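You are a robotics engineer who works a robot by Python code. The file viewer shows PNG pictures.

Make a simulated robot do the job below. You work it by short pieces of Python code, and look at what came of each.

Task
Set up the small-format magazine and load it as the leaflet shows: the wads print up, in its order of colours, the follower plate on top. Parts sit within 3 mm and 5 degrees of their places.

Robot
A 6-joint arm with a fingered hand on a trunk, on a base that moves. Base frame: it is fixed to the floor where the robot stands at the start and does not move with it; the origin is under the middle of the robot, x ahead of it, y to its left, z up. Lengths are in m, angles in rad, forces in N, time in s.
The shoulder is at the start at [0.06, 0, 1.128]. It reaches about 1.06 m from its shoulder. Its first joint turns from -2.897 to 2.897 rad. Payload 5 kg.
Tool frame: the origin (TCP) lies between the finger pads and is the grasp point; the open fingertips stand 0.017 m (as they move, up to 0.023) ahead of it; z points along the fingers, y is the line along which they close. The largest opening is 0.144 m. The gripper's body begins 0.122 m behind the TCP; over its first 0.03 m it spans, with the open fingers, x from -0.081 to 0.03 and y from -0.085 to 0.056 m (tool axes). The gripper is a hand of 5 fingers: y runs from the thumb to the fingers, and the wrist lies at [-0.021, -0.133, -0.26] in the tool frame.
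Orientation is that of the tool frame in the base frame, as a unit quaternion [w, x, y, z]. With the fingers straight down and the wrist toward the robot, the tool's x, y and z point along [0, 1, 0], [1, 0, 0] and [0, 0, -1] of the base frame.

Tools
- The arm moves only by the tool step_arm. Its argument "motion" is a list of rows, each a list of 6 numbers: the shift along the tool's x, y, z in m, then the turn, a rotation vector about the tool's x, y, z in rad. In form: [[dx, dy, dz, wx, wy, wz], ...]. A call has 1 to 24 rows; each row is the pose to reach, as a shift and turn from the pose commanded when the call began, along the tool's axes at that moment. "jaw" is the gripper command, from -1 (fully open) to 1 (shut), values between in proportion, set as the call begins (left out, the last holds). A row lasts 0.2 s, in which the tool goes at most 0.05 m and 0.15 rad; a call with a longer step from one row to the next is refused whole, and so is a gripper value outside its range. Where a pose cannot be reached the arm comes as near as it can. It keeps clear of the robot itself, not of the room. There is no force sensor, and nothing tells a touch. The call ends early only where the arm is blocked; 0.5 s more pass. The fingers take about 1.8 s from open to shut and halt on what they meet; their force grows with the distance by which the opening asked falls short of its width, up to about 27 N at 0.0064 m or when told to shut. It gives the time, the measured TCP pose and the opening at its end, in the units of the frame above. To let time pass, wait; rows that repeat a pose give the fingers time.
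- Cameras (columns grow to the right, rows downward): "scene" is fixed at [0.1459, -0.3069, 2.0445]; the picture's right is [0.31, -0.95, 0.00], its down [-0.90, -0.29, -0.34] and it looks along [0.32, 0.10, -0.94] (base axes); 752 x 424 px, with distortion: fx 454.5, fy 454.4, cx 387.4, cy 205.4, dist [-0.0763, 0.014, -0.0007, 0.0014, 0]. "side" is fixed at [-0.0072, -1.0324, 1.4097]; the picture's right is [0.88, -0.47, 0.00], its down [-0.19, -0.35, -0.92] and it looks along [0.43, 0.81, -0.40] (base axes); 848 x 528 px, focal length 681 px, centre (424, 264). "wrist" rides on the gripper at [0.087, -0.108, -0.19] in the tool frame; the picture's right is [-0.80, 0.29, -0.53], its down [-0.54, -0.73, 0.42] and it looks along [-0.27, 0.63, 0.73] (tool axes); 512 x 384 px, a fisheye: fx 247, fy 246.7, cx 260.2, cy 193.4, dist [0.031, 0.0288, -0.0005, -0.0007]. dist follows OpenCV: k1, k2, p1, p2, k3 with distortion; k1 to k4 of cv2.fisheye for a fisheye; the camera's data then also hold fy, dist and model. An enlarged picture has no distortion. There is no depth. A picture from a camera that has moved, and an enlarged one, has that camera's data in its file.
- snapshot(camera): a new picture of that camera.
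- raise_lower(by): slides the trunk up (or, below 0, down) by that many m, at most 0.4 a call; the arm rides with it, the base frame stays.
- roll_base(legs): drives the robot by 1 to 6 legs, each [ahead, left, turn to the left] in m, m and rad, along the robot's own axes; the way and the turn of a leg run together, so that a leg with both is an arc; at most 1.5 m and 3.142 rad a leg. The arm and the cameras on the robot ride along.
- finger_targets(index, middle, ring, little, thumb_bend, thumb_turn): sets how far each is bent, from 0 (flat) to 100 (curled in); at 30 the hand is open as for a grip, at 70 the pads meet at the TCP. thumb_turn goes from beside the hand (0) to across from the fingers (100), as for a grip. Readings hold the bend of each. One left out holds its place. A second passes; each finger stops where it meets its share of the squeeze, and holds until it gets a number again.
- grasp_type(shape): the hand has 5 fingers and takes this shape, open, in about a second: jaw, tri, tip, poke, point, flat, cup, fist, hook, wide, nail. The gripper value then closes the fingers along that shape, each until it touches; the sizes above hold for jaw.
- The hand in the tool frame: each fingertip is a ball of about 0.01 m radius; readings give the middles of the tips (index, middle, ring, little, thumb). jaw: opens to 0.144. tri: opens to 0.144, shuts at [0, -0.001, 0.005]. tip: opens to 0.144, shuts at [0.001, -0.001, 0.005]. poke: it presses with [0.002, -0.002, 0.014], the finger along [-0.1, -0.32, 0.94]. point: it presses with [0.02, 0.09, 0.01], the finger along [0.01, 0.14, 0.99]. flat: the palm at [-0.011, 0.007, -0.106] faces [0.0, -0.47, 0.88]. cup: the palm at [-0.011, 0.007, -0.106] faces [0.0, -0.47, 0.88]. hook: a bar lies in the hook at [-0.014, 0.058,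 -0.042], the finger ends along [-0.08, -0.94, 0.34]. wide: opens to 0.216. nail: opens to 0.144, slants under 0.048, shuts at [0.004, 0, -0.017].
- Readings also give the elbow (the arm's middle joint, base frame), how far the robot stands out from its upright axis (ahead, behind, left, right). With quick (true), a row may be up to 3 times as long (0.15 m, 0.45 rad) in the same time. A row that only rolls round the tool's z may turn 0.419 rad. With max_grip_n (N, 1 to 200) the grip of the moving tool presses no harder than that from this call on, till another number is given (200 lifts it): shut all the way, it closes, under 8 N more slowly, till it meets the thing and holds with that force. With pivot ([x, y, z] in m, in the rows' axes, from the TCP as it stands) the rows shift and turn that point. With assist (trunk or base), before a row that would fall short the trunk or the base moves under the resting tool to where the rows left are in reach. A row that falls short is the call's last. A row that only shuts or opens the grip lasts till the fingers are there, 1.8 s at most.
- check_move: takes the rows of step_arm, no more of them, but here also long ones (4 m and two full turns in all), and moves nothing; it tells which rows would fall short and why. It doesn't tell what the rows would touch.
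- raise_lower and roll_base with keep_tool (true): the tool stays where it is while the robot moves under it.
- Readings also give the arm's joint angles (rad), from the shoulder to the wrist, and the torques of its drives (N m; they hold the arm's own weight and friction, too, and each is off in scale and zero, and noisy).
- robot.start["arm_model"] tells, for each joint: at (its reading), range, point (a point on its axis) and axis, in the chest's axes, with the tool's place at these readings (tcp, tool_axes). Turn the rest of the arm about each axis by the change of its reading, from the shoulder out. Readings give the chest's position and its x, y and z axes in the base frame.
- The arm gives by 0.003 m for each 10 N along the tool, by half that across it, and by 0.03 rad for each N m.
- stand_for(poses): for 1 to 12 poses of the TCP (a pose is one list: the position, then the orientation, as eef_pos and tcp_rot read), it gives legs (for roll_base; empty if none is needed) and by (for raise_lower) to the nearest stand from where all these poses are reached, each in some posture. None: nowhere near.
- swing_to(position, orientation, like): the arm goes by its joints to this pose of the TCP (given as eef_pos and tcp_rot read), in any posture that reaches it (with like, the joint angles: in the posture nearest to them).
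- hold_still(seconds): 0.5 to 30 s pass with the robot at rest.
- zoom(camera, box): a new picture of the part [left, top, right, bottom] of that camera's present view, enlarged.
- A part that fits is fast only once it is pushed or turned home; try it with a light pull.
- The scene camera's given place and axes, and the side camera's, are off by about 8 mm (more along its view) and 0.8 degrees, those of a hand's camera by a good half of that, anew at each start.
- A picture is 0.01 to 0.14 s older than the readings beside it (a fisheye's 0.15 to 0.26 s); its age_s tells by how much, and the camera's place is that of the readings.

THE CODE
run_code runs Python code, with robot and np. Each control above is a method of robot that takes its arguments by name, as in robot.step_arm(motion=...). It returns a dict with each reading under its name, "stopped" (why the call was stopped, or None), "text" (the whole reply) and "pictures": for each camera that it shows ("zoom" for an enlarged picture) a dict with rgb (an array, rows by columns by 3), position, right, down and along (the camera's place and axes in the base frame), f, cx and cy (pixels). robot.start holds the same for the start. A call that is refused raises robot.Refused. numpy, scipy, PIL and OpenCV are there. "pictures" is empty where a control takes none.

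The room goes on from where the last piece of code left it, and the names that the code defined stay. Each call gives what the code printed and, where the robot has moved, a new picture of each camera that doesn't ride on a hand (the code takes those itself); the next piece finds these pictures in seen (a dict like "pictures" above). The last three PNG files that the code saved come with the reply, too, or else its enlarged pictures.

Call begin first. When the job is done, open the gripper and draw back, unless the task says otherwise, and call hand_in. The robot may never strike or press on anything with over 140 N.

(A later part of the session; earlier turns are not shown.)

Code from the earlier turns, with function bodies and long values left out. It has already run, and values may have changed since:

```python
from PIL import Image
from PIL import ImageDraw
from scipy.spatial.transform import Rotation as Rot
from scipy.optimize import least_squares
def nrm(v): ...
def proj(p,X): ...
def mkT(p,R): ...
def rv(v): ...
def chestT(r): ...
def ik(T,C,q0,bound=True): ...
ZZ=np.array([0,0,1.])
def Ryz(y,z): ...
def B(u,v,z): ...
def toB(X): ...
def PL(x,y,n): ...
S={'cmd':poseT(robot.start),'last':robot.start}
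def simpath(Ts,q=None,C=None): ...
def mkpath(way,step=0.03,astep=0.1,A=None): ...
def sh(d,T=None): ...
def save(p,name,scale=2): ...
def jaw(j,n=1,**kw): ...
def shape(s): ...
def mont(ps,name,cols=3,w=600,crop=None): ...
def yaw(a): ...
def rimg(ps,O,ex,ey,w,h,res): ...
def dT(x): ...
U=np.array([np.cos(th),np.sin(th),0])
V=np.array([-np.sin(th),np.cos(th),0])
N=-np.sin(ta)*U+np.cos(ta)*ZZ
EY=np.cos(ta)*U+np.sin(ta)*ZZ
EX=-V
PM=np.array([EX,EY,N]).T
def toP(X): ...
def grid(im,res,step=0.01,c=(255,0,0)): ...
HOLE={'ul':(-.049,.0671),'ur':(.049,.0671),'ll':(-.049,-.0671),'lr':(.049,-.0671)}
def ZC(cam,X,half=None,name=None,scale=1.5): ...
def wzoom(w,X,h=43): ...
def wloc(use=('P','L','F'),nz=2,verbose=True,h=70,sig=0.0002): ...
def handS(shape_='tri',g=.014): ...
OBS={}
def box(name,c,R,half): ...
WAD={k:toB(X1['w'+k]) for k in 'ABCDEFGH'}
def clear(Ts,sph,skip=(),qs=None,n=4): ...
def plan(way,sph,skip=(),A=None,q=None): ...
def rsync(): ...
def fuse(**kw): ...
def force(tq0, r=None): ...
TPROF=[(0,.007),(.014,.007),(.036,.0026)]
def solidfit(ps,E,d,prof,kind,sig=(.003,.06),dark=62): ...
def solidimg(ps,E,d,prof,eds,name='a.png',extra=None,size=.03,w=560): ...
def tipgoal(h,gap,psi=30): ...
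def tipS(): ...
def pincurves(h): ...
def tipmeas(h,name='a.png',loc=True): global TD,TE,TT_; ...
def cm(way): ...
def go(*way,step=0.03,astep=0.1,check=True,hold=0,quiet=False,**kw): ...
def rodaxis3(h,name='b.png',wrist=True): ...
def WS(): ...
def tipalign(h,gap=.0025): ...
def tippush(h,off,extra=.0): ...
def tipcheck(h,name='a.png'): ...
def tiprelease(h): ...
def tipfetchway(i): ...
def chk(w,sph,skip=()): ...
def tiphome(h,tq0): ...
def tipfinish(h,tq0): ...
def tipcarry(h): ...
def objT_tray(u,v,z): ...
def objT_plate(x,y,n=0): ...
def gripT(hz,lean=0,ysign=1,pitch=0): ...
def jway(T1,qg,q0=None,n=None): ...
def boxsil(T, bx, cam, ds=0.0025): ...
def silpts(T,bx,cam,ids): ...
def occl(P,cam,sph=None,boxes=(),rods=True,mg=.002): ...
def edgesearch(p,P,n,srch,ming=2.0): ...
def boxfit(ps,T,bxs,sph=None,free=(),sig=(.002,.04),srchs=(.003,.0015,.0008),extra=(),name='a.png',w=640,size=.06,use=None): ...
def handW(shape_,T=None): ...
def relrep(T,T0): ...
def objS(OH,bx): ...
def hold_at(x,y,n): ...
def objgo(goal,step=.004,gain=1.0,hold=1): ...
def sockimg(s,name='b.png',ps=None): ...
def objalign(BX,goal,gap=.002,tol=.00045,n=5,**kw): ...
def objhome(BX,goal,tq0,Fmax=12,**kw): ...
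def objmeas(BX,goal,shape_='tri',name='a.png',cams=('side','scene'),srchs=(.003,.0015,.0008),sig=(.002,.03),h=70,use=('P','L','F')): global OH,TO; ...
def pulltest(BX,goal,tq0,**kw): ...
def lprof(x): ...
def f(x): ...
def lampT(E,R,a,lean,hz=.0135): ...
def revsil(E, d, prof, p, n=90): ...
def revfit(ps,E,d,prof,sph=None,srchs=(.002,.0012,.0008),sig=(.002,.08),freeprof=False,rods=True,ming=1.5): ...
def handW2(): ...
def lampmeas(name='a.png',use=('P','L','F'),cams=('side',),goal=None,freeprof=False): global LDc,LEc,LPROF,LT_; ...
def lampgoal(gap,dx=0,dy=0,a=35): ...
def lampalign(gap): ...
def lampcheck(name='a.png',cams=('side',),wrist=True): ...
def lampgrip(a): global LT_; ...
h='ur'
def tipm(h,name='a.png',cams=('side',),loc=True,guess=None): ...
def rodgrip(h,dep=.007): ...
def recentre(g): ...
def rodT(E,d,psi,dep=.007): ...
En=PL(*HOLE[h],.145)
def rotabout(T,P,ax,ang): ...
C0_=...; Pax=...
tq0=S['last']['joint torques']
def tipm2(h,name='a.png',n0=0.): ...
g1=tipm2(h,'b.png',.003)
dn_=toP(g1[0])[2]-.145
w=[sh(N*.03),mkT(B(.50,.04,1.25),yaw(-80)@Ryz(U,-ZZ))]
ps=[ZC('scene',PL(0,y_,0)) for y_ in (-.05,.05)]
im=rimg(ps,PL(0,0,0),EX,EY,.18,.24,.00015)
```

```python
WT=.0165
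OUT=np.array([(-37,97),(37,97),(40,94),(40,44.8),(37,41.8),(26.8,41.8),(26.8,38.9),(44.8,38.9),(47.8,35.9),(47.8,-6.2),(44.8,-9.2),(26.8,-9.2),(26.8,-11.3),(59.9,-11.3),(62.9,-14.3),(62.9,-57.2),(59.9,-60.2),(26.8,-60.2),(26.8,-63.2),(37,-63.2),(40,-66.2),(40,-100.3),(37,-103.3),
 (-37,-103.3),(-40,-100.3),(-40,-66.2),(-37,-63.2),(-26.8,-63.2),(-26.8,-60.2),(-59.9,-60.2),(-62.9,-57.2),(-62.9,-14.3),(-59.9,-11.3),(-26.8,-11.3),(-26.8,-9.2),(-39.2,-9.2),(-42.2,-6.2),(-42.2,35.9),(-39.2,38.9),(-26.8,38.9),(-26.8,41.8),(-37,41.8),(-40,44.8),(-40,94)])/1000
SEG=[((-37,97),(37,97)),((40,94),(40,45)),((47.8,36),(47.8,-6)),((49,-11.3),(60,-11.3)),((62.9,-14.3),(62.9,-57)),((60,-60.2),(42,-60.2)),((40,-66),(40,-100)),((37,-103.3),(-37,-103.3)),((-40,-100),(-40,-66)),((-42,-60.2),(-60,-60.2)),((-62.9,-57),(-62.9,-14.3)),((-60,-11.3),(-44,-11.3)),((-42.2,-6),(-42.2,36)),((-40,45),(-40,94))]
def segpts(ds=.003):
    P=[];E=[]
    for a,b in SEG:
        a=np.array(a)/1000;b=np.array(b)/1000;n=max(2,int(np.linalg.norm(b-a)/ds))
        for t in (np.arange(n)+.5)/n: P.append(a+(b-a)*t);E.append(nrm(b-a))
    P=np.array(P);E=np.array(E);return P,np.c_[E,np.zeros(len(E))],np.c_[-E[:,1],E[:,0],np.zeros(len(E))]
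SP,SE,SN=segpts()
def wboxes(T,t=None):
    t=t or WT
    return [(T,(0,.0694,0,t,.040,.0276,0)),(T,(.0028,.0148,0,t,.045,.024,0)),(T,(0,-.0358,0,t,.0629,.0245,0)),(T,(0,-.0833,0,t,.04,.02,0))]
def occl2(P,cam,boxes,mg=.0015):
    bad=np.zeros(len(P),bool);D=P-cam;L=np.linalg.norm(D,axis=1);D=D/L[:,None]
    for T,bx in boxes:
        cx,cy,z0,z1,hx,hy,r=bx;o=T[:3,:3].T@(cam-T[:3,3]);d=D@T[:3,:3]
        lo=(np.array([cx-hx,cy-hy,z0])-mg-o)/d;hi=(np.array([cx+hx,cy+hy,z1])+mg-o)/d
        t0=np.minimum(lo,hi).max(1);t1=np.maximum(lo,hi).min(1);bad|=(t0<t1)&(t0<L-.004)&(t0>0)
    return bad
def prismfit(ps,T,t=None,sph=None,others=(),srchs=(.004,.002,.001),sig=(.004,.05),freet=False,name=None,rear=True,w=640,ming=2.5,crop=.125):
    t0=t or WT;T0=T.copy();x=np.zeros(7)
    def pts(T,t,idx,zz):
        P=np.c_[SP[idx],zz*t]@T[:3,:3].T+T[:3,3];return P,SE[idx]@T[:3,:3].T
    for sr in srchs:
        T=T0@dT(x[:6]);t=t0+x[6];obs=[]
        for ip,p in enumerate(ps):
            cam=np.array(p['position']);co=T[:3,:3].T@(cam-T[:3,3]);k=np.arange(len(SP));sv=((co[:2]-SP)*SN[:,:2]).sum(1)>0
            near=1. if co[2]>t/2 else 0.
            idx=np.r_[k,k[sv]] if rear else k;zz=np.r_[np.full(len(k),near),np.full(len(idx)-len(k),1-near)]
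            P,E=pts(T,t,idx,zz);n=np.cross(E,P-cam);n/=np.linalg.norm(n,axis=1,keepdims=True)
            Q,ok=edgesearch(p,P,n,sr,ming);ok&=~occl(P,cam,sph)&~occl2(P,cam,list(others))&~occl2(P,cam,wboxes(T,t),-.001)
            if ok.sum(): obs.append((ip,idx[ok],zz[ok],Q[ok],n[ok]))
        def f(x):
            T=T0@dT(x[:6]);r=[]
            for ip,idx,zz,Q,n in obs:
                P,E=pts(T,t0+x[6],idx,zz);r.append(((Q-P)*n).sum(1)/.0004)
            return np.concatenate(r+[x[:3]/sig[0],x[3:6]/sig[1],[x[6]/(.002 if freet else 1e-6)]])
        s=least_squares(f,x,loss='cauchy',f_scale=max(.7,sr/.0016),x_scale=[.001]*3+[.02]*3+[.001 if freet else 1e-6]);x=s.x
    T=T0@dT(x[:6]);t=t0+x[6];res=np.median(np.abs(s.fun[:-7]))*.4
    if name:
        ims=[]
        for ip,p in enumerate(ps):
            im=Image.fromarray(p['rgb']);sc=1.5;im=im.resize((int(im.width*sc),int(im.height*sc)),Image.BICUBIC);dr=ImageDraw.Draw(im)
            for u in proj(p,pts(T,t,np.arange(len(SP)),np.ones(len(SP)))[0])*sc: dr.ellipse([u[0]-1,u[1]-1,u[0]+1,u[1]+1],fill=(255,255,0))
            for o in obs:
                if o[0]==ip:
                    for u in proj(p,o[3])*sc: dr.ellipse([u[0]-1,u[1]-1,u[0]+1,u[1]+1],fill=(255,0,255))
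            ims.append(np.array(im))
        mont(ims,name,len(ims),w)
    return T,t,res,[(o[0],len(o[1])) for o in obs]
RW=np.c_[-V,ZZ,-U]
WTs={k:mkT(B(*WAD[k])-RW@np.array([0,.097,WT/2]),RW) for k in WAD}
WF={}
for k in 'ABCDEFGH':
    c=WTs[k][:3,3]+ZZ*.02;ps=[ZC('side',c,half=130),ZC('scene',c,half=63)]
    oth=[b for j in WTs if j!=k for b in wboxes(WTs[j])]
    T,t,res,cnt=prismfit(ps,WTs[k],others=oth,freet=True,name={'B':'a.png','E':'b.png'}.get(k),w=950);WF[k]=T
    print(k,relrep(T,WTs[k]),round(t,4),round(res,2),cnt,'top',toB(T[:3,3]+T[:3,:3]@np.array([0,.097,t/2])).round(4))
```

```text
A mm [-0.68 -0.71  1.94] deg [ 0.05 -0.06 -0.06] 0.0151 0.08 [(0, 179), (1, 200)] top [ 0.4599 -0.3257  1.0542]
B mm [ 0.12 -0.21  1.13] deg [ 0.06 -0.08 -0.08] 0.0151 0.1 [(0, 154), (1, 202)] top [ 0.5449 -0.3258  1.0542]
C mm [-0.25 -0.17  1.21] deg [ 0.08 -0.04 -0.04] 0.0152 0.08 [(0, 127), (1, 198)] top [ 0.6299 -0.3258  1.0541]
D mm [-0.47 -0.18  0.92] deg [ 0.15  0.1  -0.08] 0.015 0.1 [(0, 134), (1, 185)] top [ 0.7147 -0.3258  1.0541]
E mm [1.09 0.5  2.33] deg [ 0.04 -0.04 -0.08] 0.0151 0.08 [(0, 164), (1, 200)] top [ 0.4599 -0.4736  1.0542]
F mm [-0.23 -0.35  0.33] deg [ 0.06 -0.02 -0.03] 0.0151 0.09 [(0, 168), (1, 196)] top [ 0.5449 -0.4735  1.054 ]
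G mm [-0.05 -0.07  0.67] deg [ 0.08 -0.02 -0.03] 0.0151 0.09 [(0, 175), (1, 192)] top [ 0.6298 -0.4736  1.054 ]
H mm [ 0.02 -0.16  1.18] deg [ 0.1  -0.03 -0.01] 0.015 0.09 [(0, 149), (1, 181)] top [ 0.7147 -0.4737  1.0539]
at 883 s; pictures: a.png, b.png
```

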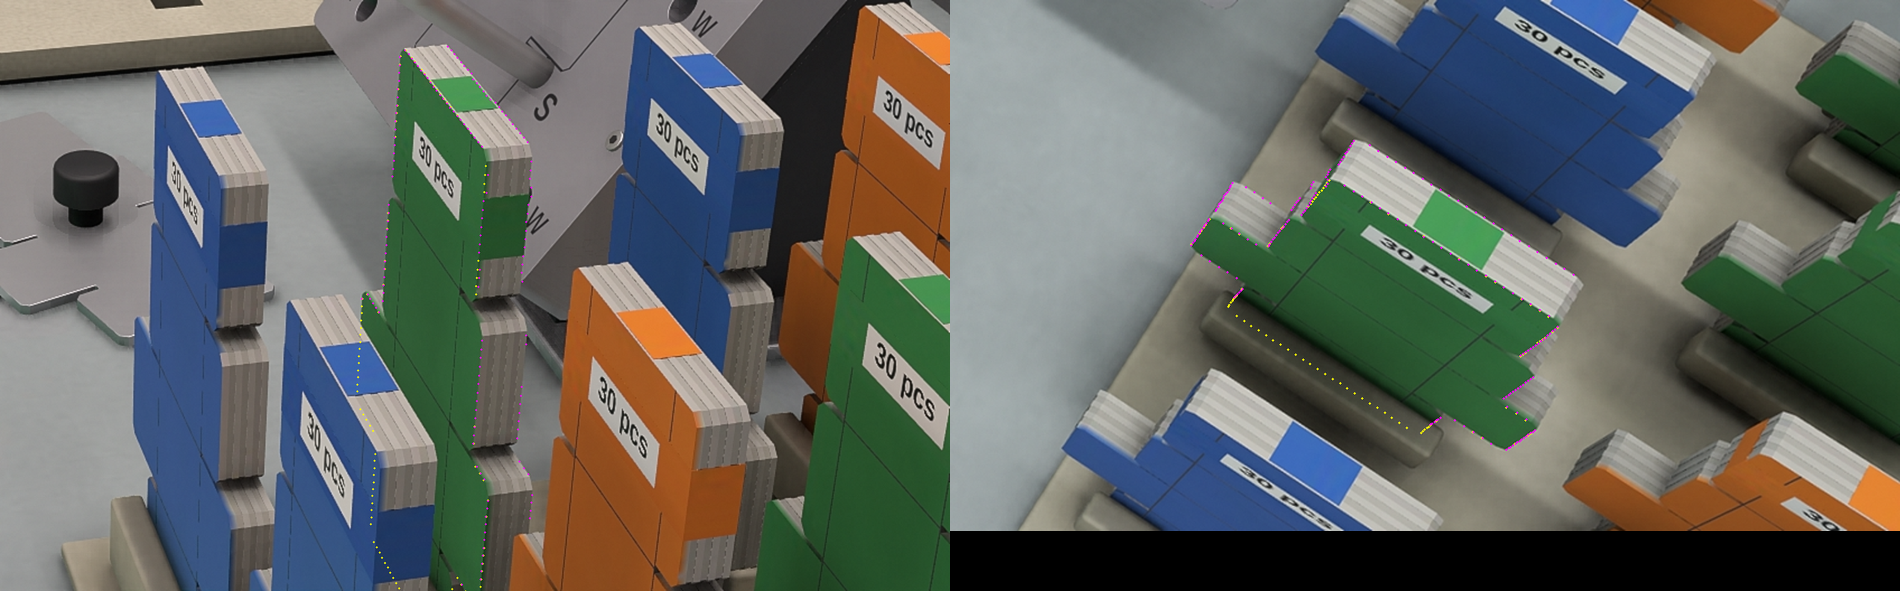

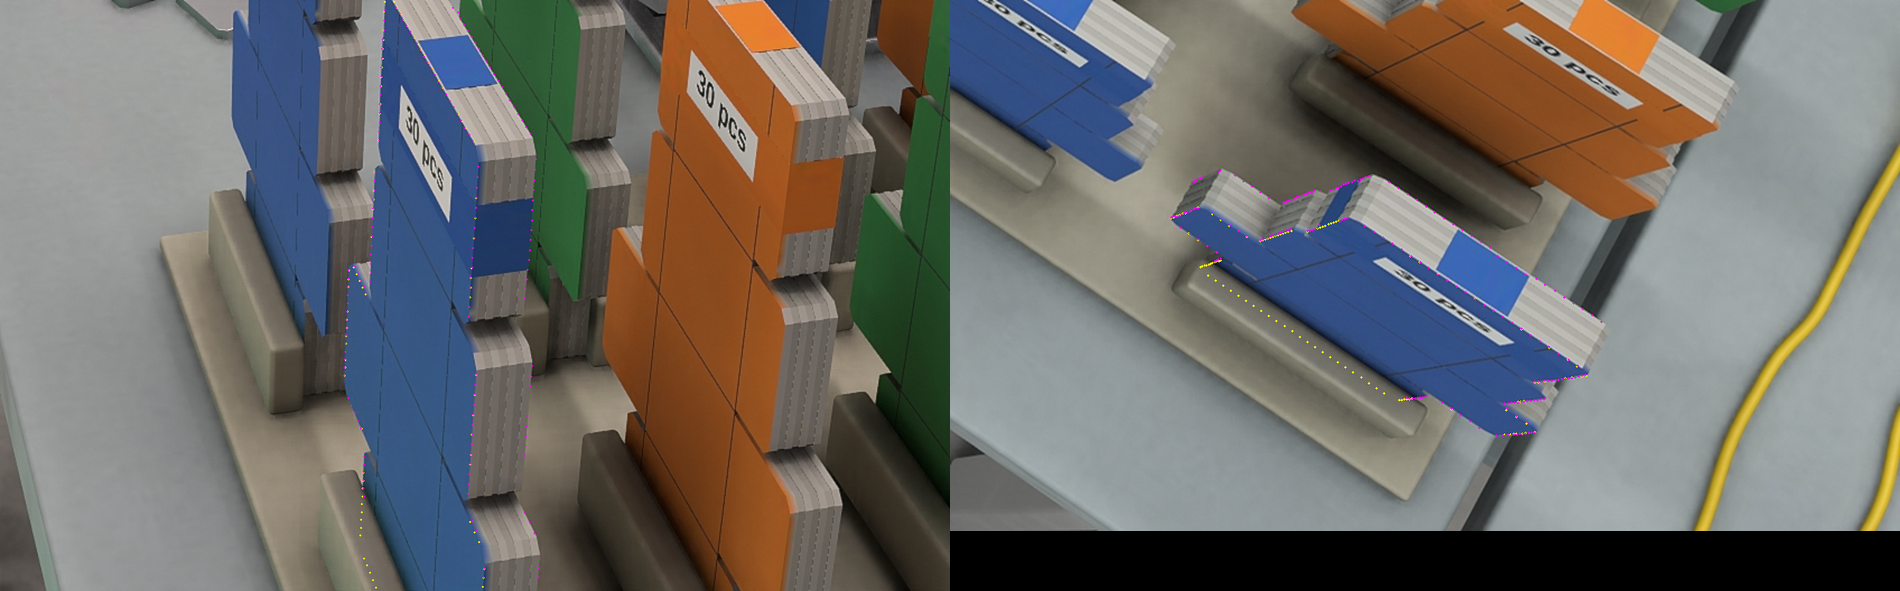

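```python
WT=.015
for k in WF:
    c=toB(WF[k][:3,3]+WF[k][:3,:3]@np.array([0,.097,.0075]));WTs[k]=mkT(B(*c)-RW@np.array([0,.097,WT/2]),RW)
    OBS.pop('wad'+k,None);OBS.pop('wadw'+k,None)
def addwad(nm,T):
    for i,(T_,b) in enumerate(wboxes(T)): box(nm+str(i),T[:3,3]+T[:3,:3]@np.array([b[0],b[1],WT/2]),T[:3,:3],(b[4],b[5],WT/2))
def delwad(nm):
    for i in range(4): OBS.pop(nm+str(i),None)
for k in WTs: addwad('wad'+k,WTs[k])
def wgrip(dep=.017,roll=0):
    R=rv(np.array([0,0,np.radians(roll)]))@Ryz(np.array([0,0,-1.]),np.array([0,-1.,0]))
    return mkT(np.array([0,.097-dep,WT/2])-R@np.array([0,-.001,.005]),R)
def rodtop(n): return -.0671+.00685-.0003-.0205*max(n,0)   # y of the lower rods' top at height n
def wpose(nw,tilt,dy=0,dx=0):
    # wad pose: front lower edge of the wings at height nw; tilt in degrees from the plate
    R=PM@rv(np.array([np.radians(tilt),0,0]));return mkT(PL(dx,rodtop(nw)+dy,nw)-R@np.array([0,-.0602,WT]),R)
def tailn(ns,tilt): return ns+.0431*np.sin(np.radians(tilt))+WT*np.cos(np.radians(tilt))
Cc=chestT(S['last']);qg=[0.7,0.3,0,1.3,0,1.5,0]
for roll in (0,20):
    G=wgrip(roll=roll);print('roll',roll)
    for k in 'BGFDAECH':
        o=[]
        for dz in (0,.05,.215):
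            q,e=ik(sh(ZZ*dz,WTs[k]@G),Cc,qg);o.append((q[[1,3,5,6]].round(2).tolist(),round(e,3)))
        print(k,o)
    for nw,tl in ((.21,38),(.21,20),(.12,20),(tailn(0,20),20),(tailn(0,15),15)):
        T_=wpose(nw,tl,.002)@G;q,e=ik(T_,Cc,qg);print(round(nw,3),tl,toB(T_[:3,3]).round(3),q.round(2),round(e,3),[(c[0],float(c[1])) for c in clear([T_],handS('tri',.015),(),n=2)])
```

```text
roll 0
B [([0.25, 1.8, 0.85, -1.47], np.float64(0.0)), ([0.21, 1.73, 0.96, -1.4], np.float64(0.0)), ([0.17, 1.38, 1.37, -1.29], np.float64(0.0))]
G [([0.74, 1.08, 1.13, -1.42], np.float64(0.0)), ([0.72, 0.98, 1.24, -1.39], np.float64(0.0)), ([0.94, 0.21, 1.85, -1.35], np.float64(0.008))]
F [([0.57, 1.35, 1.1, -1.59], np.float64(0.0)), ([0.54, 1.27, 1.2, -1.54], np.float64(0.0)), ([0.58, 0.8, 1.66, -1.46], np.float64(0.0))]
D [([0.62, 1.27, 0.9, -1.13], np.float64(0.0)), ([0.59, 1.19, 1.01, -1.09], np.float64(0.0)), ([0.66, 0.67, 1.52, -1.06], np.float64(0.0))]
A [([0.11, 1.99, 0.91, -1.66], np.float64(0.0)), ([0.06, 1.92, 1.02, -1.58], np.float64(0.0)), ([0.01, 1.57, 1.42, -1.45], np.float64(0.0))]
E [([0.44, 1.54, 1.12, -1.75], np.float64(0.0)), ([0.4, 1.47, 1.22, -1.7], np.float64(0.0)), ([0.4, 1.07, 1.64, -1.61], np.float64(0.0))]
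C [([0.42, 1.57, 0.84, -1.3], np.float64(0.0)), ([0.38, 1.5, 0.95, -1.24], np.float64(0.0)), ([0.37, 1.11, 1.38, -1.16], np.float64(0.0))]
H [([1.01, 0.6, 1.28, -1.27], np.float64(0.0)), ([1.09, 0.34, 1.49, -1.25], np.float64(0.0)), ([0.97, 0.21, 1.65, -1.21], np.float64(0.044))]
0.21 38 [ 0.496 -0.101  1.245] [ 0.7  -0.33  0.    1.92  0.    1.14 -0.84] 0.0 [('Tul', 85.5), ('Tur', 85.5)]
0.21 20 [ 0.541 -0.101  1.236] [ 0.58  0.02  0.    1.53 -0.33  1.51 -0.76] 0.0 [('Tul', 49.1), ('Tur', 49.1)]
0.12 20 [ 0.613 -0.101  1.182] [ 0.54  0.22  0.    1.43 -0.3   1.39 -0.68] 0.0 [('Rul', 20.2), ('Rur', 20.2)]
0.029 20 [ 0.686 -0.101  1.127] [ 0.51  0.44  0.    1.26 -0.28  1.32 -0.63] 0.0 [('Rur', 20.2), ('Rul', 20.2)]
0.026 15 [ 0.7   -0.101  1.12 ] [ 0.49  0.57  0.    1.08 -0.38  1.49 -0.67] 0.0 [('plate', 6.7), ('Rul', 20.7)]
roll 20
B [([0.11, 2.01, 0.4, -1.26], np.float64(0.0)), ([0.05, 1.95, 0.53, -1.17], np.float64(0.0)), ([-0.01, 1.61, 0.99, -1.12], np.float64(0.0))]
G [([0.53, 1.43, 0.62, -1.35], np.float64(0.0)), ([0.5, 1.36, 0.73, -1.3], np.float64(0.0)), ([0.51, 0.94, 1.2, -1.27], np.float64(0.0))]
F [([0.37, 1.66, 0.6, -1.59], np.float64(0.0)), ([0.33, 1.6, 0.71, -1.51], np.float64(0.0)), ([0.3, 1.24, 1.13, -1.4], np.float64(0.0))]
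D [([0.48, 1.5, 0.51, -0.79], np.float64(0.0)), ([0.44, 1.43, 0.63, -0.81], np.float64(0.0)), ([0.44, 1.04, 1.11, -0.91], np.float64(0.0))]
A [([-0.06, 2.21, 0.45, -1.57], np.float64(0.0)), ([-0.12, 2.14, 0.58, -1.43], np.float64(0.0)), ([-0.19, 1.79, 1.03, -1.3], np.float64(0.0))]
E [([0.24, 1.84, 0.64, -1.84], np.float64(0.0)), ([0.19, 1.78, 0.74, -1.73], np.float64(0.0)), ([0.14, 1.44, 1.15, -1.57], np.float64(0.0))]
C [([0.29, 1.78, 0.42, -0.98], np.float64(0.0)), ([0.24, 1.72, 0.55, -0.95], np.float64(0.0)), ([0.19, 1.37, 1.01, -0.98], np.float64(0.0))]
H [([0.73, 1.11, 0.72, -1.15], np.float64(0.0)), ([0.71, 1.02, 0.84, -1.14], np.float64(0.0)), ([0.94, 0.21, 1.53, -1.23], np.float64(0.003))]
0.21 38 [ 0.496 -0.099  1.245] [ 0.43 -0.4   0.    2.   -0.5   1.   -0.45] 0.0 [('Tul', 80.2), ('Tur', 89.4)]
0.21 20 [ 0.54  -0.099  1.235] [ 0.38 -0.04  0.    1.62 -0.65  1.4  -0.62] 0.0 [('Tul', 43.6), ('Tur', 53.0)]
0.12 20 [ 0.612 -0.099  1.181] [ 0.36  0.16  0.    1.52 -0.63  1.28 -0.53] 0.0 [('Rul', 20.0), ('Tul', 21.9)]
0.029 20 [ 0.685 -0.099  1.127] [ 0.35  0.38  0.    1.36 -0.62  1.21 -0.48] 0.0 [('Rul', 20.0), ('plate', 21.4)]
0.026 15 [ 0.7   -0.099  1.12 ] [ 0.35  0.51  0.    1.19 -0.67  1.38 -0.57] 0.0 [('plate', 2.9), ('Rul', 20.4)]
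at 883 s; pictures: none, as the robot has not moved
```

```python
GW=wgrip(.018)
def wadS(OHw):
    P=np.array([(x,y,WT/2) for x,y in [(x,y) for y in np.arange(-.0958,.0896,.012) for x in (-.0325,0,.0325)]+[(x,y) for x in (-.0554,-.044,.044,.0554) for y in (-.0527,-.0358,-.0188)]+[(.0403,y) for y in (0,.015,.03)]])
    return np.c_[P@OHw[:3,:3].T+OHw[:3,3],np.full(len(P),.0075)]
k='B';Gw=WTs[k]@GW
w=[mkT(B(.49,-.12,1.26),yaw(-30)@Ryz(U,-ZZ)),mkT(B(.51,-.28,1.2),Gw[:3,:3]),sh(ZZ*.07,Gw)]
chk(w+[Gw],handS('tri',.036),('wad'+k,));print(clear([S['cmd']],handS('tri',.144),n=2))
OHw=np.linalg.inv(GW);spw=np.r_[handS('tri',.015),wadS(OHw)]
def wcarry(k,OHw):
    G_=WTs[k]@np.linalg.inv(OHw);iv=np.linalg.inv(OHw)
    return [sh(ZZ*.05,G_),sh(ZZ*.22,G_),mkT(B(.47,-.22,1.275),G_[:3,:3]),sh(-U*.02+ZZ*.015,wpose(.215,30,.004)@iv),wpose(.21,24,.004)@iv]
q0_=plan(w+[Gw],handS('tri',.036),('wad'+k,))
plan(wcarry(k,OHw),spw,('wad'+k,'table'),Gw,q0_)
Ts=mkpath(wcarry(k,OHw),.015,.06,Gw);print(np.array(simpath(Ts,q0_)[4])[:,1].min())
```

```text
reach True 40 40 [ 1.07  0.26  0.    1.8   0.48  0.85 -1.48] min|q6| 0.85 max|q6| 1.97 min q4 1.7
    ('wadC0', np.float64(14.1), 39, [-0.012, 0.052, -0.02])
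    ('wadA0', np.float64(19.4), 39, [0.0, -0.05, -0.028])
    ('wadC1', np.float64(50.0), 39, [-0.012, 0.035, 0.0])
    ('wadA1', np.float64(53.6), 39, [0.0, -0.028, 0.004])
q2min -0.37 q7 -1.48 1.03
[('Tul', np.float64(75.3), 0, [0.012, 0.082, 0.006]), ('Rul', np.float64(99.8), 0, [0.012, 0.082, 0.006])]
reach True 40 40 [ 1.07  0.26  0.    1.8   0.48  0.85 -1.48] min|q6| 0.85 max|q6| 1.97 min q4 1.7
    ('wadC0', np.float64(14.1), 39, [-0.012, 0.052, -0.02])
    ('wadA0', np.float64(19.4), 39, [0.0, -0.05, -0.028])
    ('wadC1', np.float64(50.0), 39, [-0.012, 0.035, 0.0])
    ('wadA1', np.float64(53.6), 39, [0.0, -0.028, 0.004])
reach True 37 37 [ 0.6  -0.05  0.    1.62 -0.27  1.42 -0.76] min|q6| 0.88 max|q6| 1.42 min q4 1.37
    ('Tll', np.float64(11.0), 36, [0.032, -0.001, 0.168])
    ('Tlr', np.float64(11.0), 36, [-0.032, -0.001, 0.168])
    ('wadF2', np.float64(21.9), 0, [-0.055, -0.001, 0.137])
    ('wadC0', np.float64(27.2), 0, [-0.012, 0.043, -0.02])
-0.23141970010891333
at 883 s; pictures: none, as the robot has not moved
```

```python
shape('tri');jaw(.5,1,max_grip_n=200)
go(*w,step=.035,astep=.13,hold=1)
go(sh(ZZ*.04,Gw),step=.015,hold=1);rsync();print(S['last']['opening'])
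def others(k): return [b for j in WTs if j!=k for b in wboxes(WTs[j])]
def wadview(T,cams=('side','scene'),wrist=True):
    c=T[:3,3]+T[:3,1]*.0;ps=[ZC(cm,c,half={'side':140,'scene':75}[cm]) for cm in cams]
    if wrist: ps.append(wzoom(S['w'],T[:3,3]+T[:3,1]*.03+T[:3,2]*WT,95))
    return ps
T=wloc(use=('P',));save(S['w'],'b.png',2)
ps=wadview(WTs[k],cams=());T2,t,res,cnt=prismfit(ps,WTs[k],sph=handW('tri'),others=others(k),name='a.png',w=900,sig=(.003,.003));print(relrep(T2,WTs[k]),res,cnt)
```

```text
B [ 0.5482 -0.325   1.1113] err mm [2.3 0.8 0.1] deg [ 0.28  0.37 -0.27] open 0.0351 q [ 1.06  0.2   0.    1.7   0.34  1.   -1.37] stop None
 B [ 0.5461 -0.3247  1.0811] err mm [ 0.2  1.1 -0.1] deg [ 0.28  0.37 -0.27] open 0.0351 q [ 1.06  0.22  0.    1.75  0.39  0.93 -1.4 ] stop None
0.0351
wloc n=16 res=0.06 true B [ 0.5473 -0.3241  1.0813] true-cmd mm [1.1 0.5 0.2] deg [ 0.   -0.09 -0.05]
mm [-0.1   0.35 -0.09] deg [0.03 0.04 0.12] 0.10547983391785637 [(0, 125)]
at 893 s; pictures: scene, side, b.png, a.png
```

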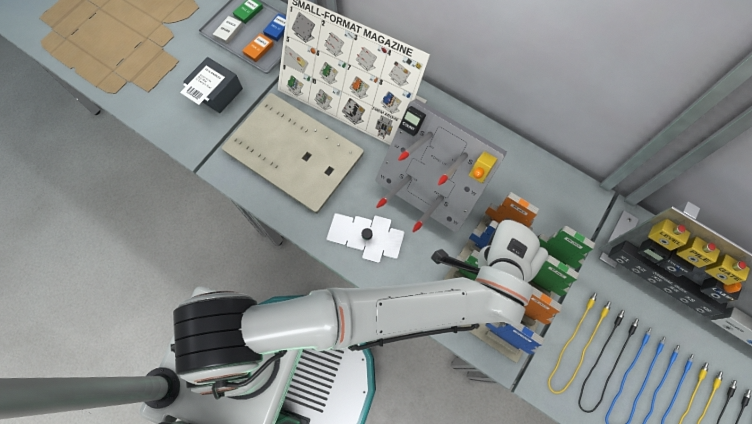

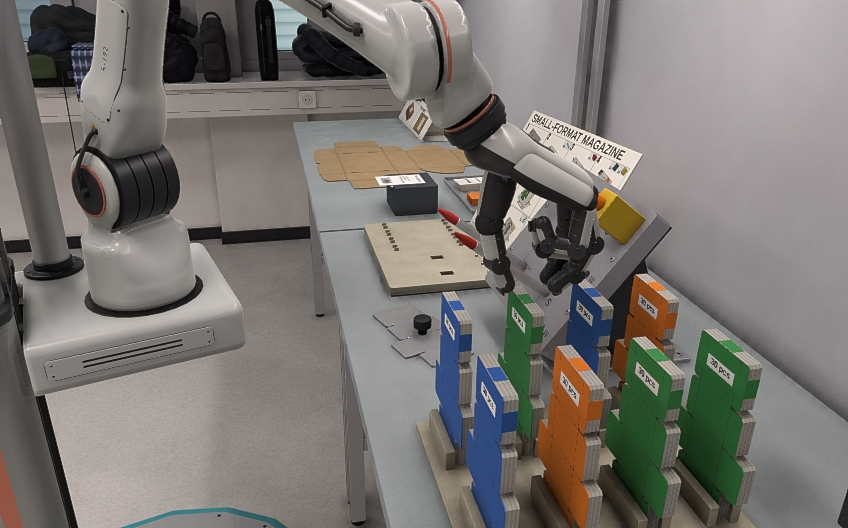

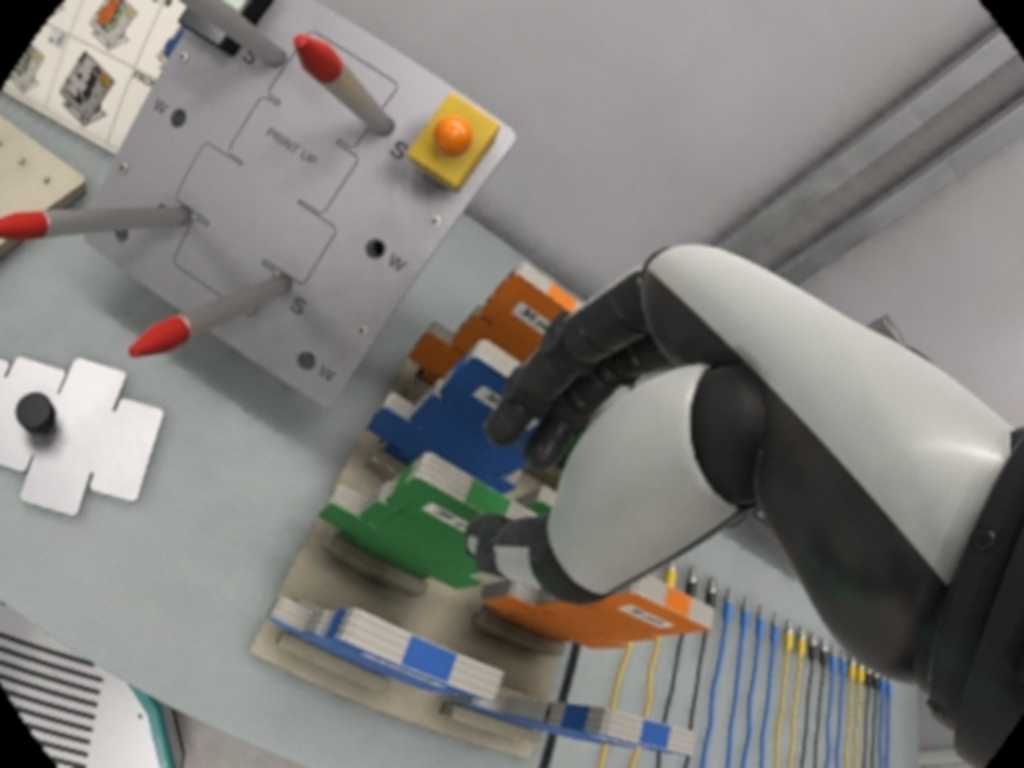

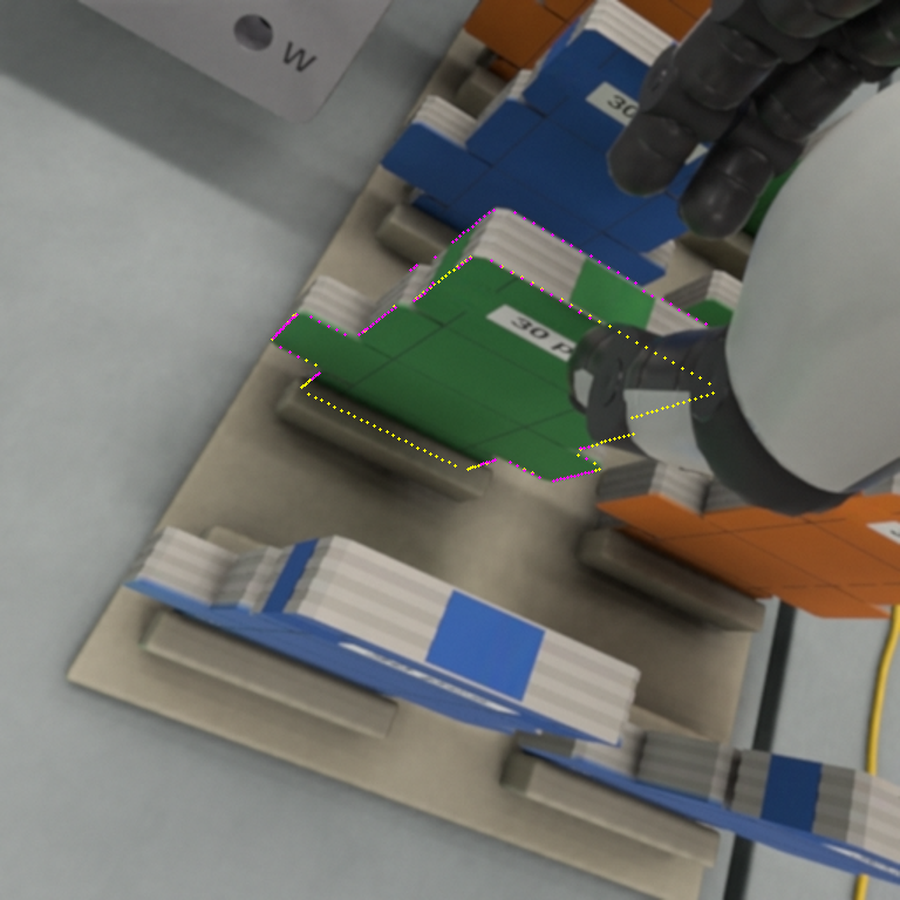

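```python
def wgrip(dep=.018,roll=0,pitch=2.5):
    R=rv(np.array([0,0,np.radians(roll)]))@rv(np.array([np.radians(pitch),0,0]))@Ryz(np.array([0,0,-1.]),np.array([0,-1.,0]))
    return mkT(np.array([0,.097-dep,WT/2])-R@np.array([0,-.0015,.005]),R)
GW=wgrip();Gw=WTs[k]@GW
def wadmeas(oth=(),name='a.png',cams=('side','scene'),goal=None,srchs=(.005,.0025,.001),use=('P',),wrist=True,sph=True):
    global OHw,TW
    T=wloc(use=use,verbose=False);T0=T@OHw;ps=wadview(T0,cams,wrist)
    TW,t,res,cnt=prismfit(ps,T0,sph=handW('tri') if sph else None,others=oth,name=name,srchs=srchs,sig=(.003,.05));S['ops']=ps
    OHw=np.linalg.inv(T)@TW;D=OHw@GW
    gp=(TW[:3,:3].T@(T[:3,3]+T[:3,:3]@np.array([0,-.0015,.005])-TW[:3,3]))
    print('wad change',relrep(TW,T0),'res %.2f'%res,cnt,'| pinch at',(gp*1000).round(1),'rot vs plan',np.degrees(Rot.from_matrix(GW[:3,:3]@OHw[:3,:3]).as_rotvec()).round(1),S['last']['opening'])
    if goal is not None: print('   to goal',relrep(TW,goal))
fuse(use=('P',),verbose=False);go(sh(ZZ*.006,Gw),step=.008,hold=1,quiet=True);fuse(use=('P',),verbose=False);go(Gw,step=.003,hold=1,quiet=True)
tq0=S['last']['joint torques']
r=jaw(1,2,max_grip_n=200);print(r['opening'],r['fingertips']);T=wloc(use=('P',));OHw=np.linalg.inv(T)@WTs[k];wadmeas(others(k),'b.png',cams=('side',),goal=WTs[k])
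go(sh(ZZ*.012),step=.003,hold=1,quiet=True);print('F',toB(force(tq0)).round(1));wadmeas(others(k),cams=('side',),goal=WTs[k])
```

```text
0.0086 [[0.0126, 0.0125, 0.0059], [-0.0124, 0.0143, 0.0045], [-0.0349, -0.0099, -0.0889], [-0.0502, -0.0086, -0.097], [-0.0003, -0.017, 0.0036]]
wloc n=18 res=0.05 true B [ 0.5469 -0.3258  1.0399] true-cmd mm [ 0.7 -0.  -1.4] deg [ 0.03 -0.17 -0.09]
wad change mm [-0.2   0.06 -0.97] deg [-0.61  0.76 -0.08] res 0.12 [(0, 135), (1, 132)] | pinch at [-0.  77.5  8.6] rot vs plan [-0.8  0.9 -0.1] 0.0085
   to goal mm [-0.2   0.07 -0.97] deg [-0.61  0.76 -0.08]
F [-0.1 -0.4  1.3]
wad change mm [ 0.04 -0.19 -0.24] deg [ 0.04  0.13 -0.01] res 0.11 [(0, 148), (1, 154)] | pinch at [-0.1 77.7  8.8] rot vs plan [-0.7  1.  -0.1] 0.0085
   to goal mm [ 0.22 12.65 -0.95] deg [-0.53  0.87 -0.08]
at 900 s; pictures: scene, side, b.png, a.png
```

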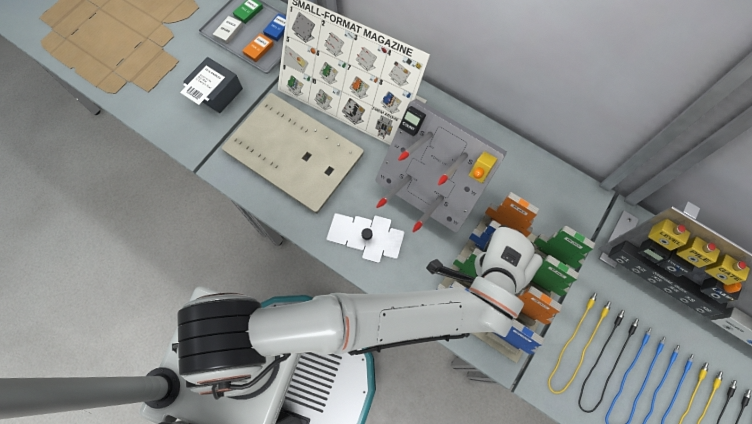

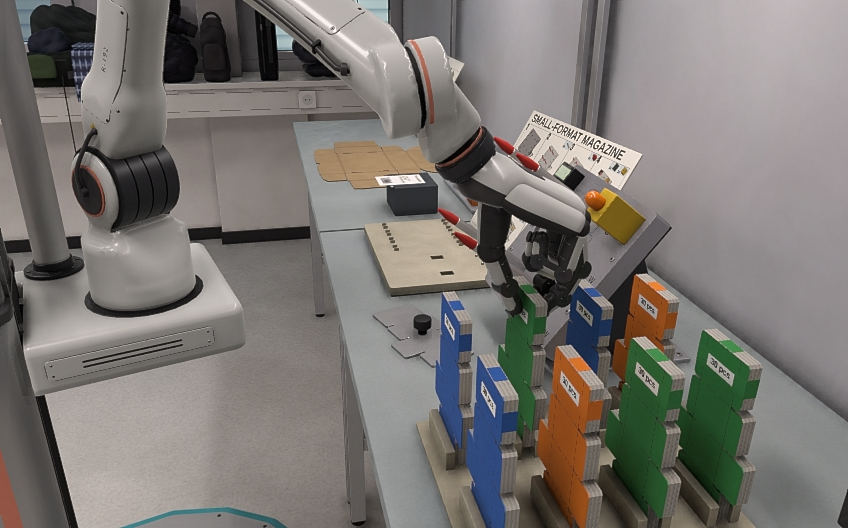

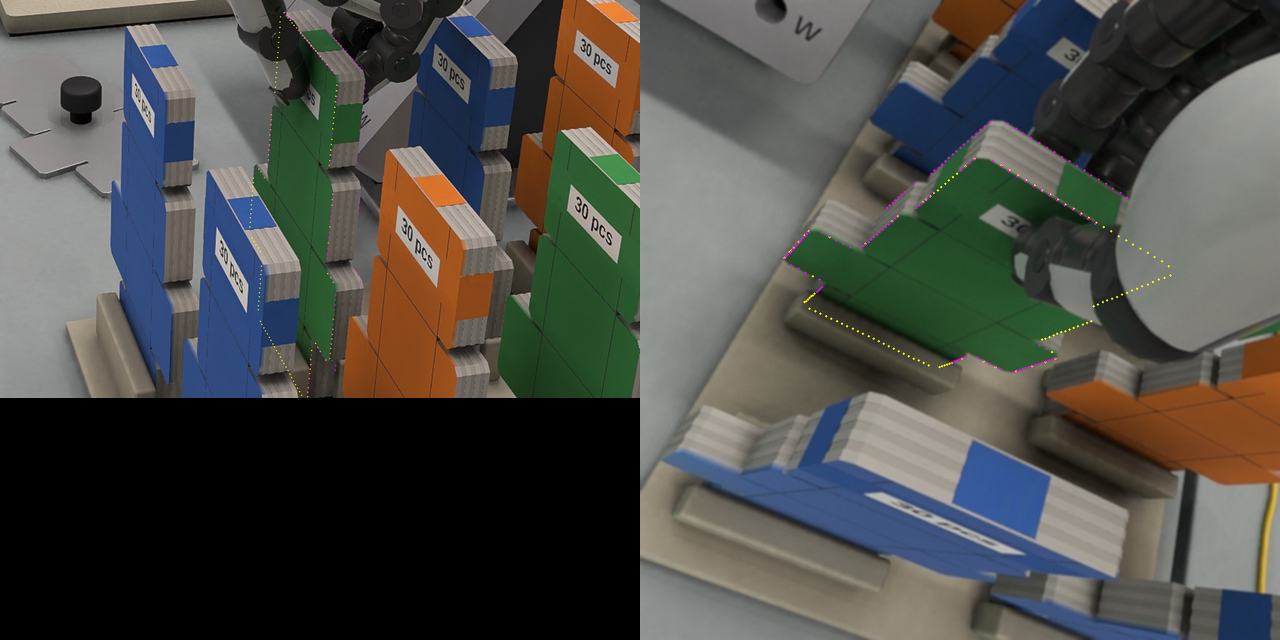

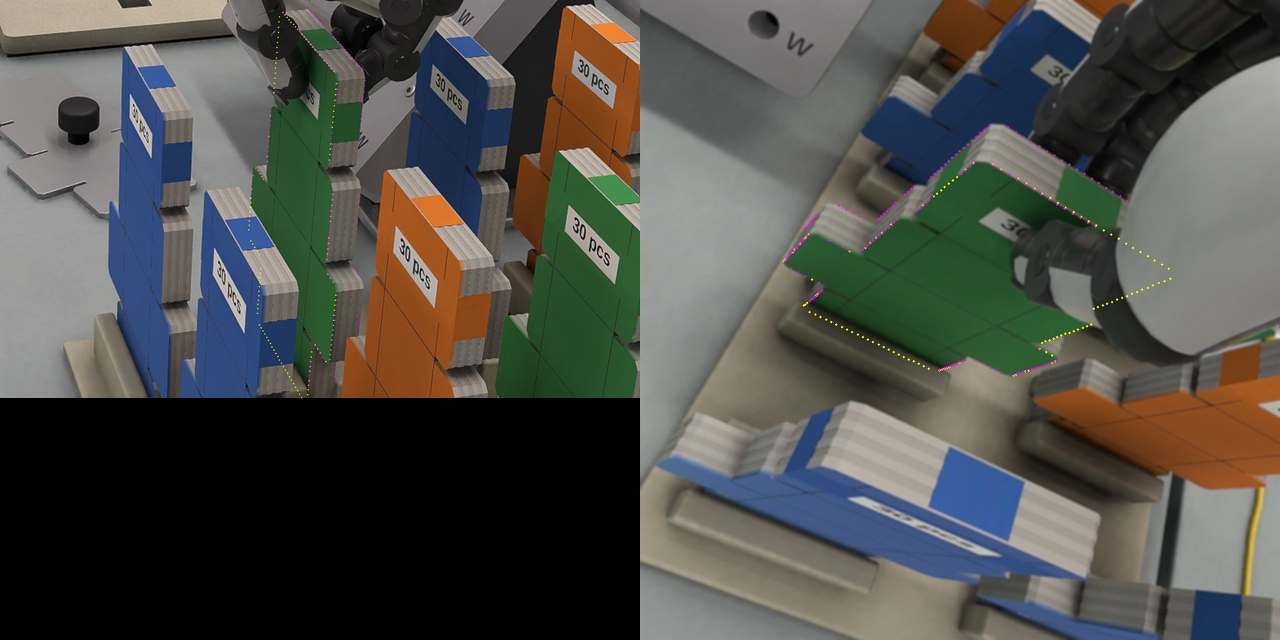

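```python
go(sh(ZZ*.04),step=.006,hold=1,quiet=True);wadmeas(others(k),'b.png',cams=('side',),goal=WTs[k])
delwad('wad'+k);WTall=dict(WTs);WTs.pop(k)
def wcarry(OHw):
    iv=np.linalg.inv(OHw);C=S['cmd'];up=sh(ZZ*(1.268-C[2,3]))
    return [up,mkT(B(.47,-.22,1.275),C[:3,:3]),sh(ZZ*.012,wpose(.225,36,.004)@iv),wpose(.215,24,.005)@iv]
w=wcarry(OHw);spw=np.r_[handS('tri',.015),wadS(OHw)];chk(w,spw,('table',))
cl=clear(mkpath(w,.015,.06),spw,('table',));assert cl[0][1]>9
go(w[0],step=.02,quiet=True);go(*w[1:3],step=.025,astep=.06,hold=1);wadmeas(others(k),goal=wpose(.225,36,.004))
```

```text
wad change mm [-0.12 -0.15  0.12] deg [-0.03  0.06 -0.03] res 0.12 [(0, 162), (1, 169)] | pinch at [ 0.  77.8  8.7] rot vs plan [-0.8  1.  -0.1] 0.0085
   to goal mm [-0.19 52.55 -0.49] deg [-0.62  0.95 -0.09]
reach True 34 34 [ 0.61 -0.12  0.    1.69 -0.23  1.34 -0.74] min|q6| 0.96 max|q6| 1.35 min q4 1.4
    ('Tlr', np.float64(14.4), 33, [-0.032, -0.009, 0.166])
    ('Tll', np.float64(14.4), 33, [0.033, -0.01, 0.166])
    ('wadF2', np.float64(32.2), 0, [-0.055, -0.007, 0.136])
    ('Rlr', np.float64(35.0), 33, [-0.032, -0.01, 0.178])
q2min -0.36 q7 -1.45 -0.74
 B [ 0.489  -0.1041  1.2656] err mm [-0.3 -3.2  0. ] deg [ 0.   -0.22  0.13] open 0.0088 q [ 0.71 -0.36  0.    1.91 -0.    1.16 -0.84] stop None
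wad change mm [0.75 0.25 0.15] deg [ 0.11 -0.63  0.12] res 0.11 [(0, 212), (1, 89), (2, 162)] | pinch at [-0.5 77.6  8.4] rot vs plan [-0.7  0.4  0. ] 0.0088
   to goal mm [ 2.63 12.19  0.21] deg [ 0.36 -0.51  0.06]
at 908 s; pictures: scene, side, b.png, a.png
```

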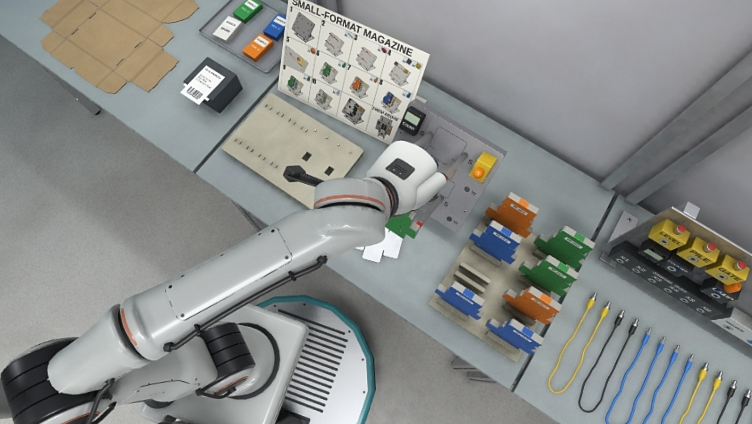

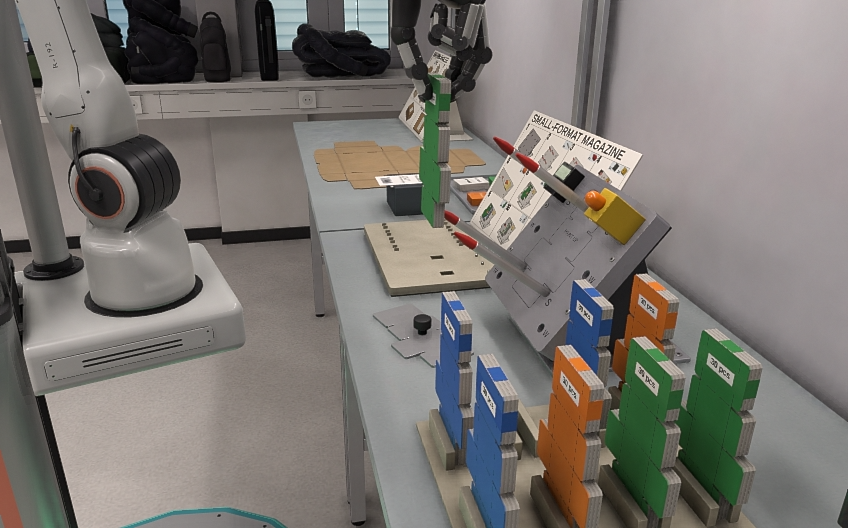

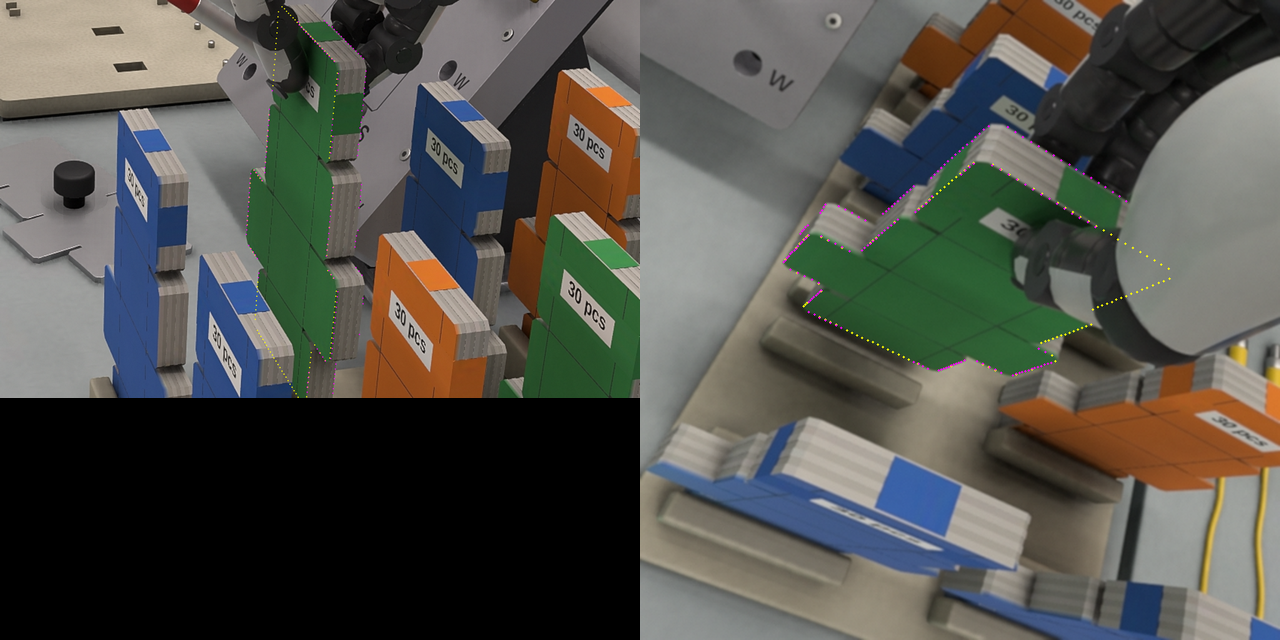

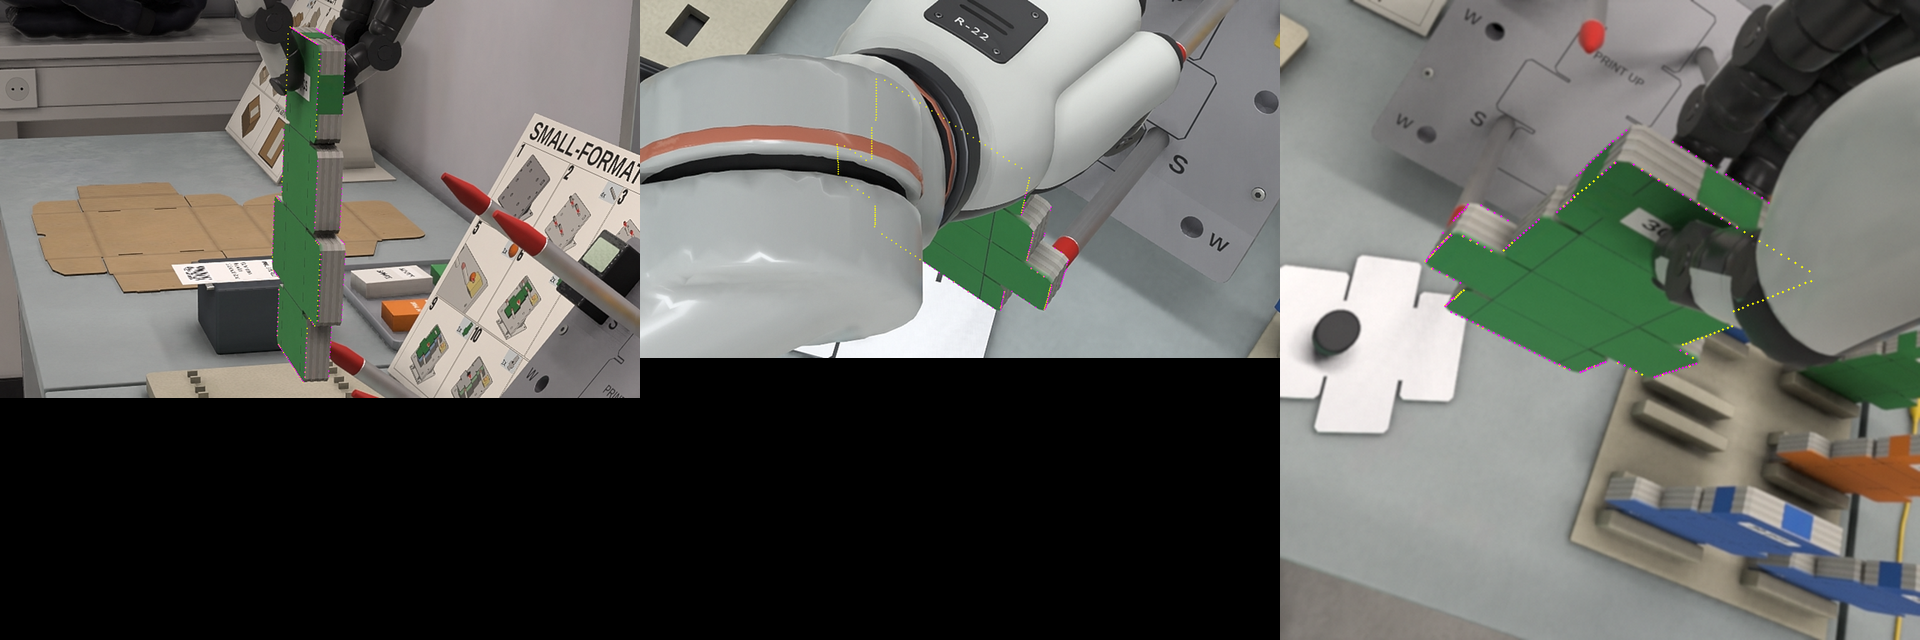

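```python
def wadgo(*goals,step=.01,astep=.04,hold=1):
    Cs=[g@np.linalg.inv(TW)@S['cmd'] for g in goals];go(*Cs,step=step,astep=astep,hold=hold,quiet=True)
def wadrep():
    P=lambda x,y,z:toP(TW[:3,3]+TW[:3,:3]@np.array([x,y,z]))*1000
    wl,wr=P(-.049,-.0602,WT),P(.049,-.0602,WT)
    print('   tail x,n',P(0,-.1033,0)[[0,2]].round(1),'top x,n',P(0,.097,0)[[0,2]].round(1),'wing gap L/R',round(wl[1]-1000*rodtop(wl[2]/1000),1),round(wr[1]-1000*rodtop(wr[2]/1000),1),'wing n',round(wl[2],1),round(wr[2],1),'tilt',round(np.degrees(np.arcsin(TW[:3,1]@N)),1))
wadgo(wpose(.215,22,.006),step=.015);wadmeas(others(k),'b.png');wadrep()
wadgo(wpose(.185,22,.005));wadmeas(others(k));wadrep()
```

```text
wad change mm [ 0.05  0.42 -0.99] deg [0.62 0.03 0.02] res 0.10 [(0, 210), (1, 159), (2, 163)] | pinch at [-0.5 77.3  8.6] rot vs plan [-0.   0.4  0.1] 0.0088
   tail x,n [ -0.7 182.2] top x,n [ -0.5 259.9] wing gap L/R 6.4 6.2 wing n 212.6 212.8 tilt 22.8
wad change mm [ 0.41 -0.19 -0.16] deg [ 0.17  0.1  -0.03] res 0.18 [(0, 205), (1, 148), (2, 140)] | pinch at [-1.  77.5  8.5] rot vs plan [0.1 0.5 0. ] 0.0088
   tail x,n [ -0.4 155.1] top x,n [  0.3 230.5] wing gap L/R 5.5 5.2 wing n 185.2 185.2 tilt 22.1
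at 913 s; pictures: scene, side, b.png, a.png
```

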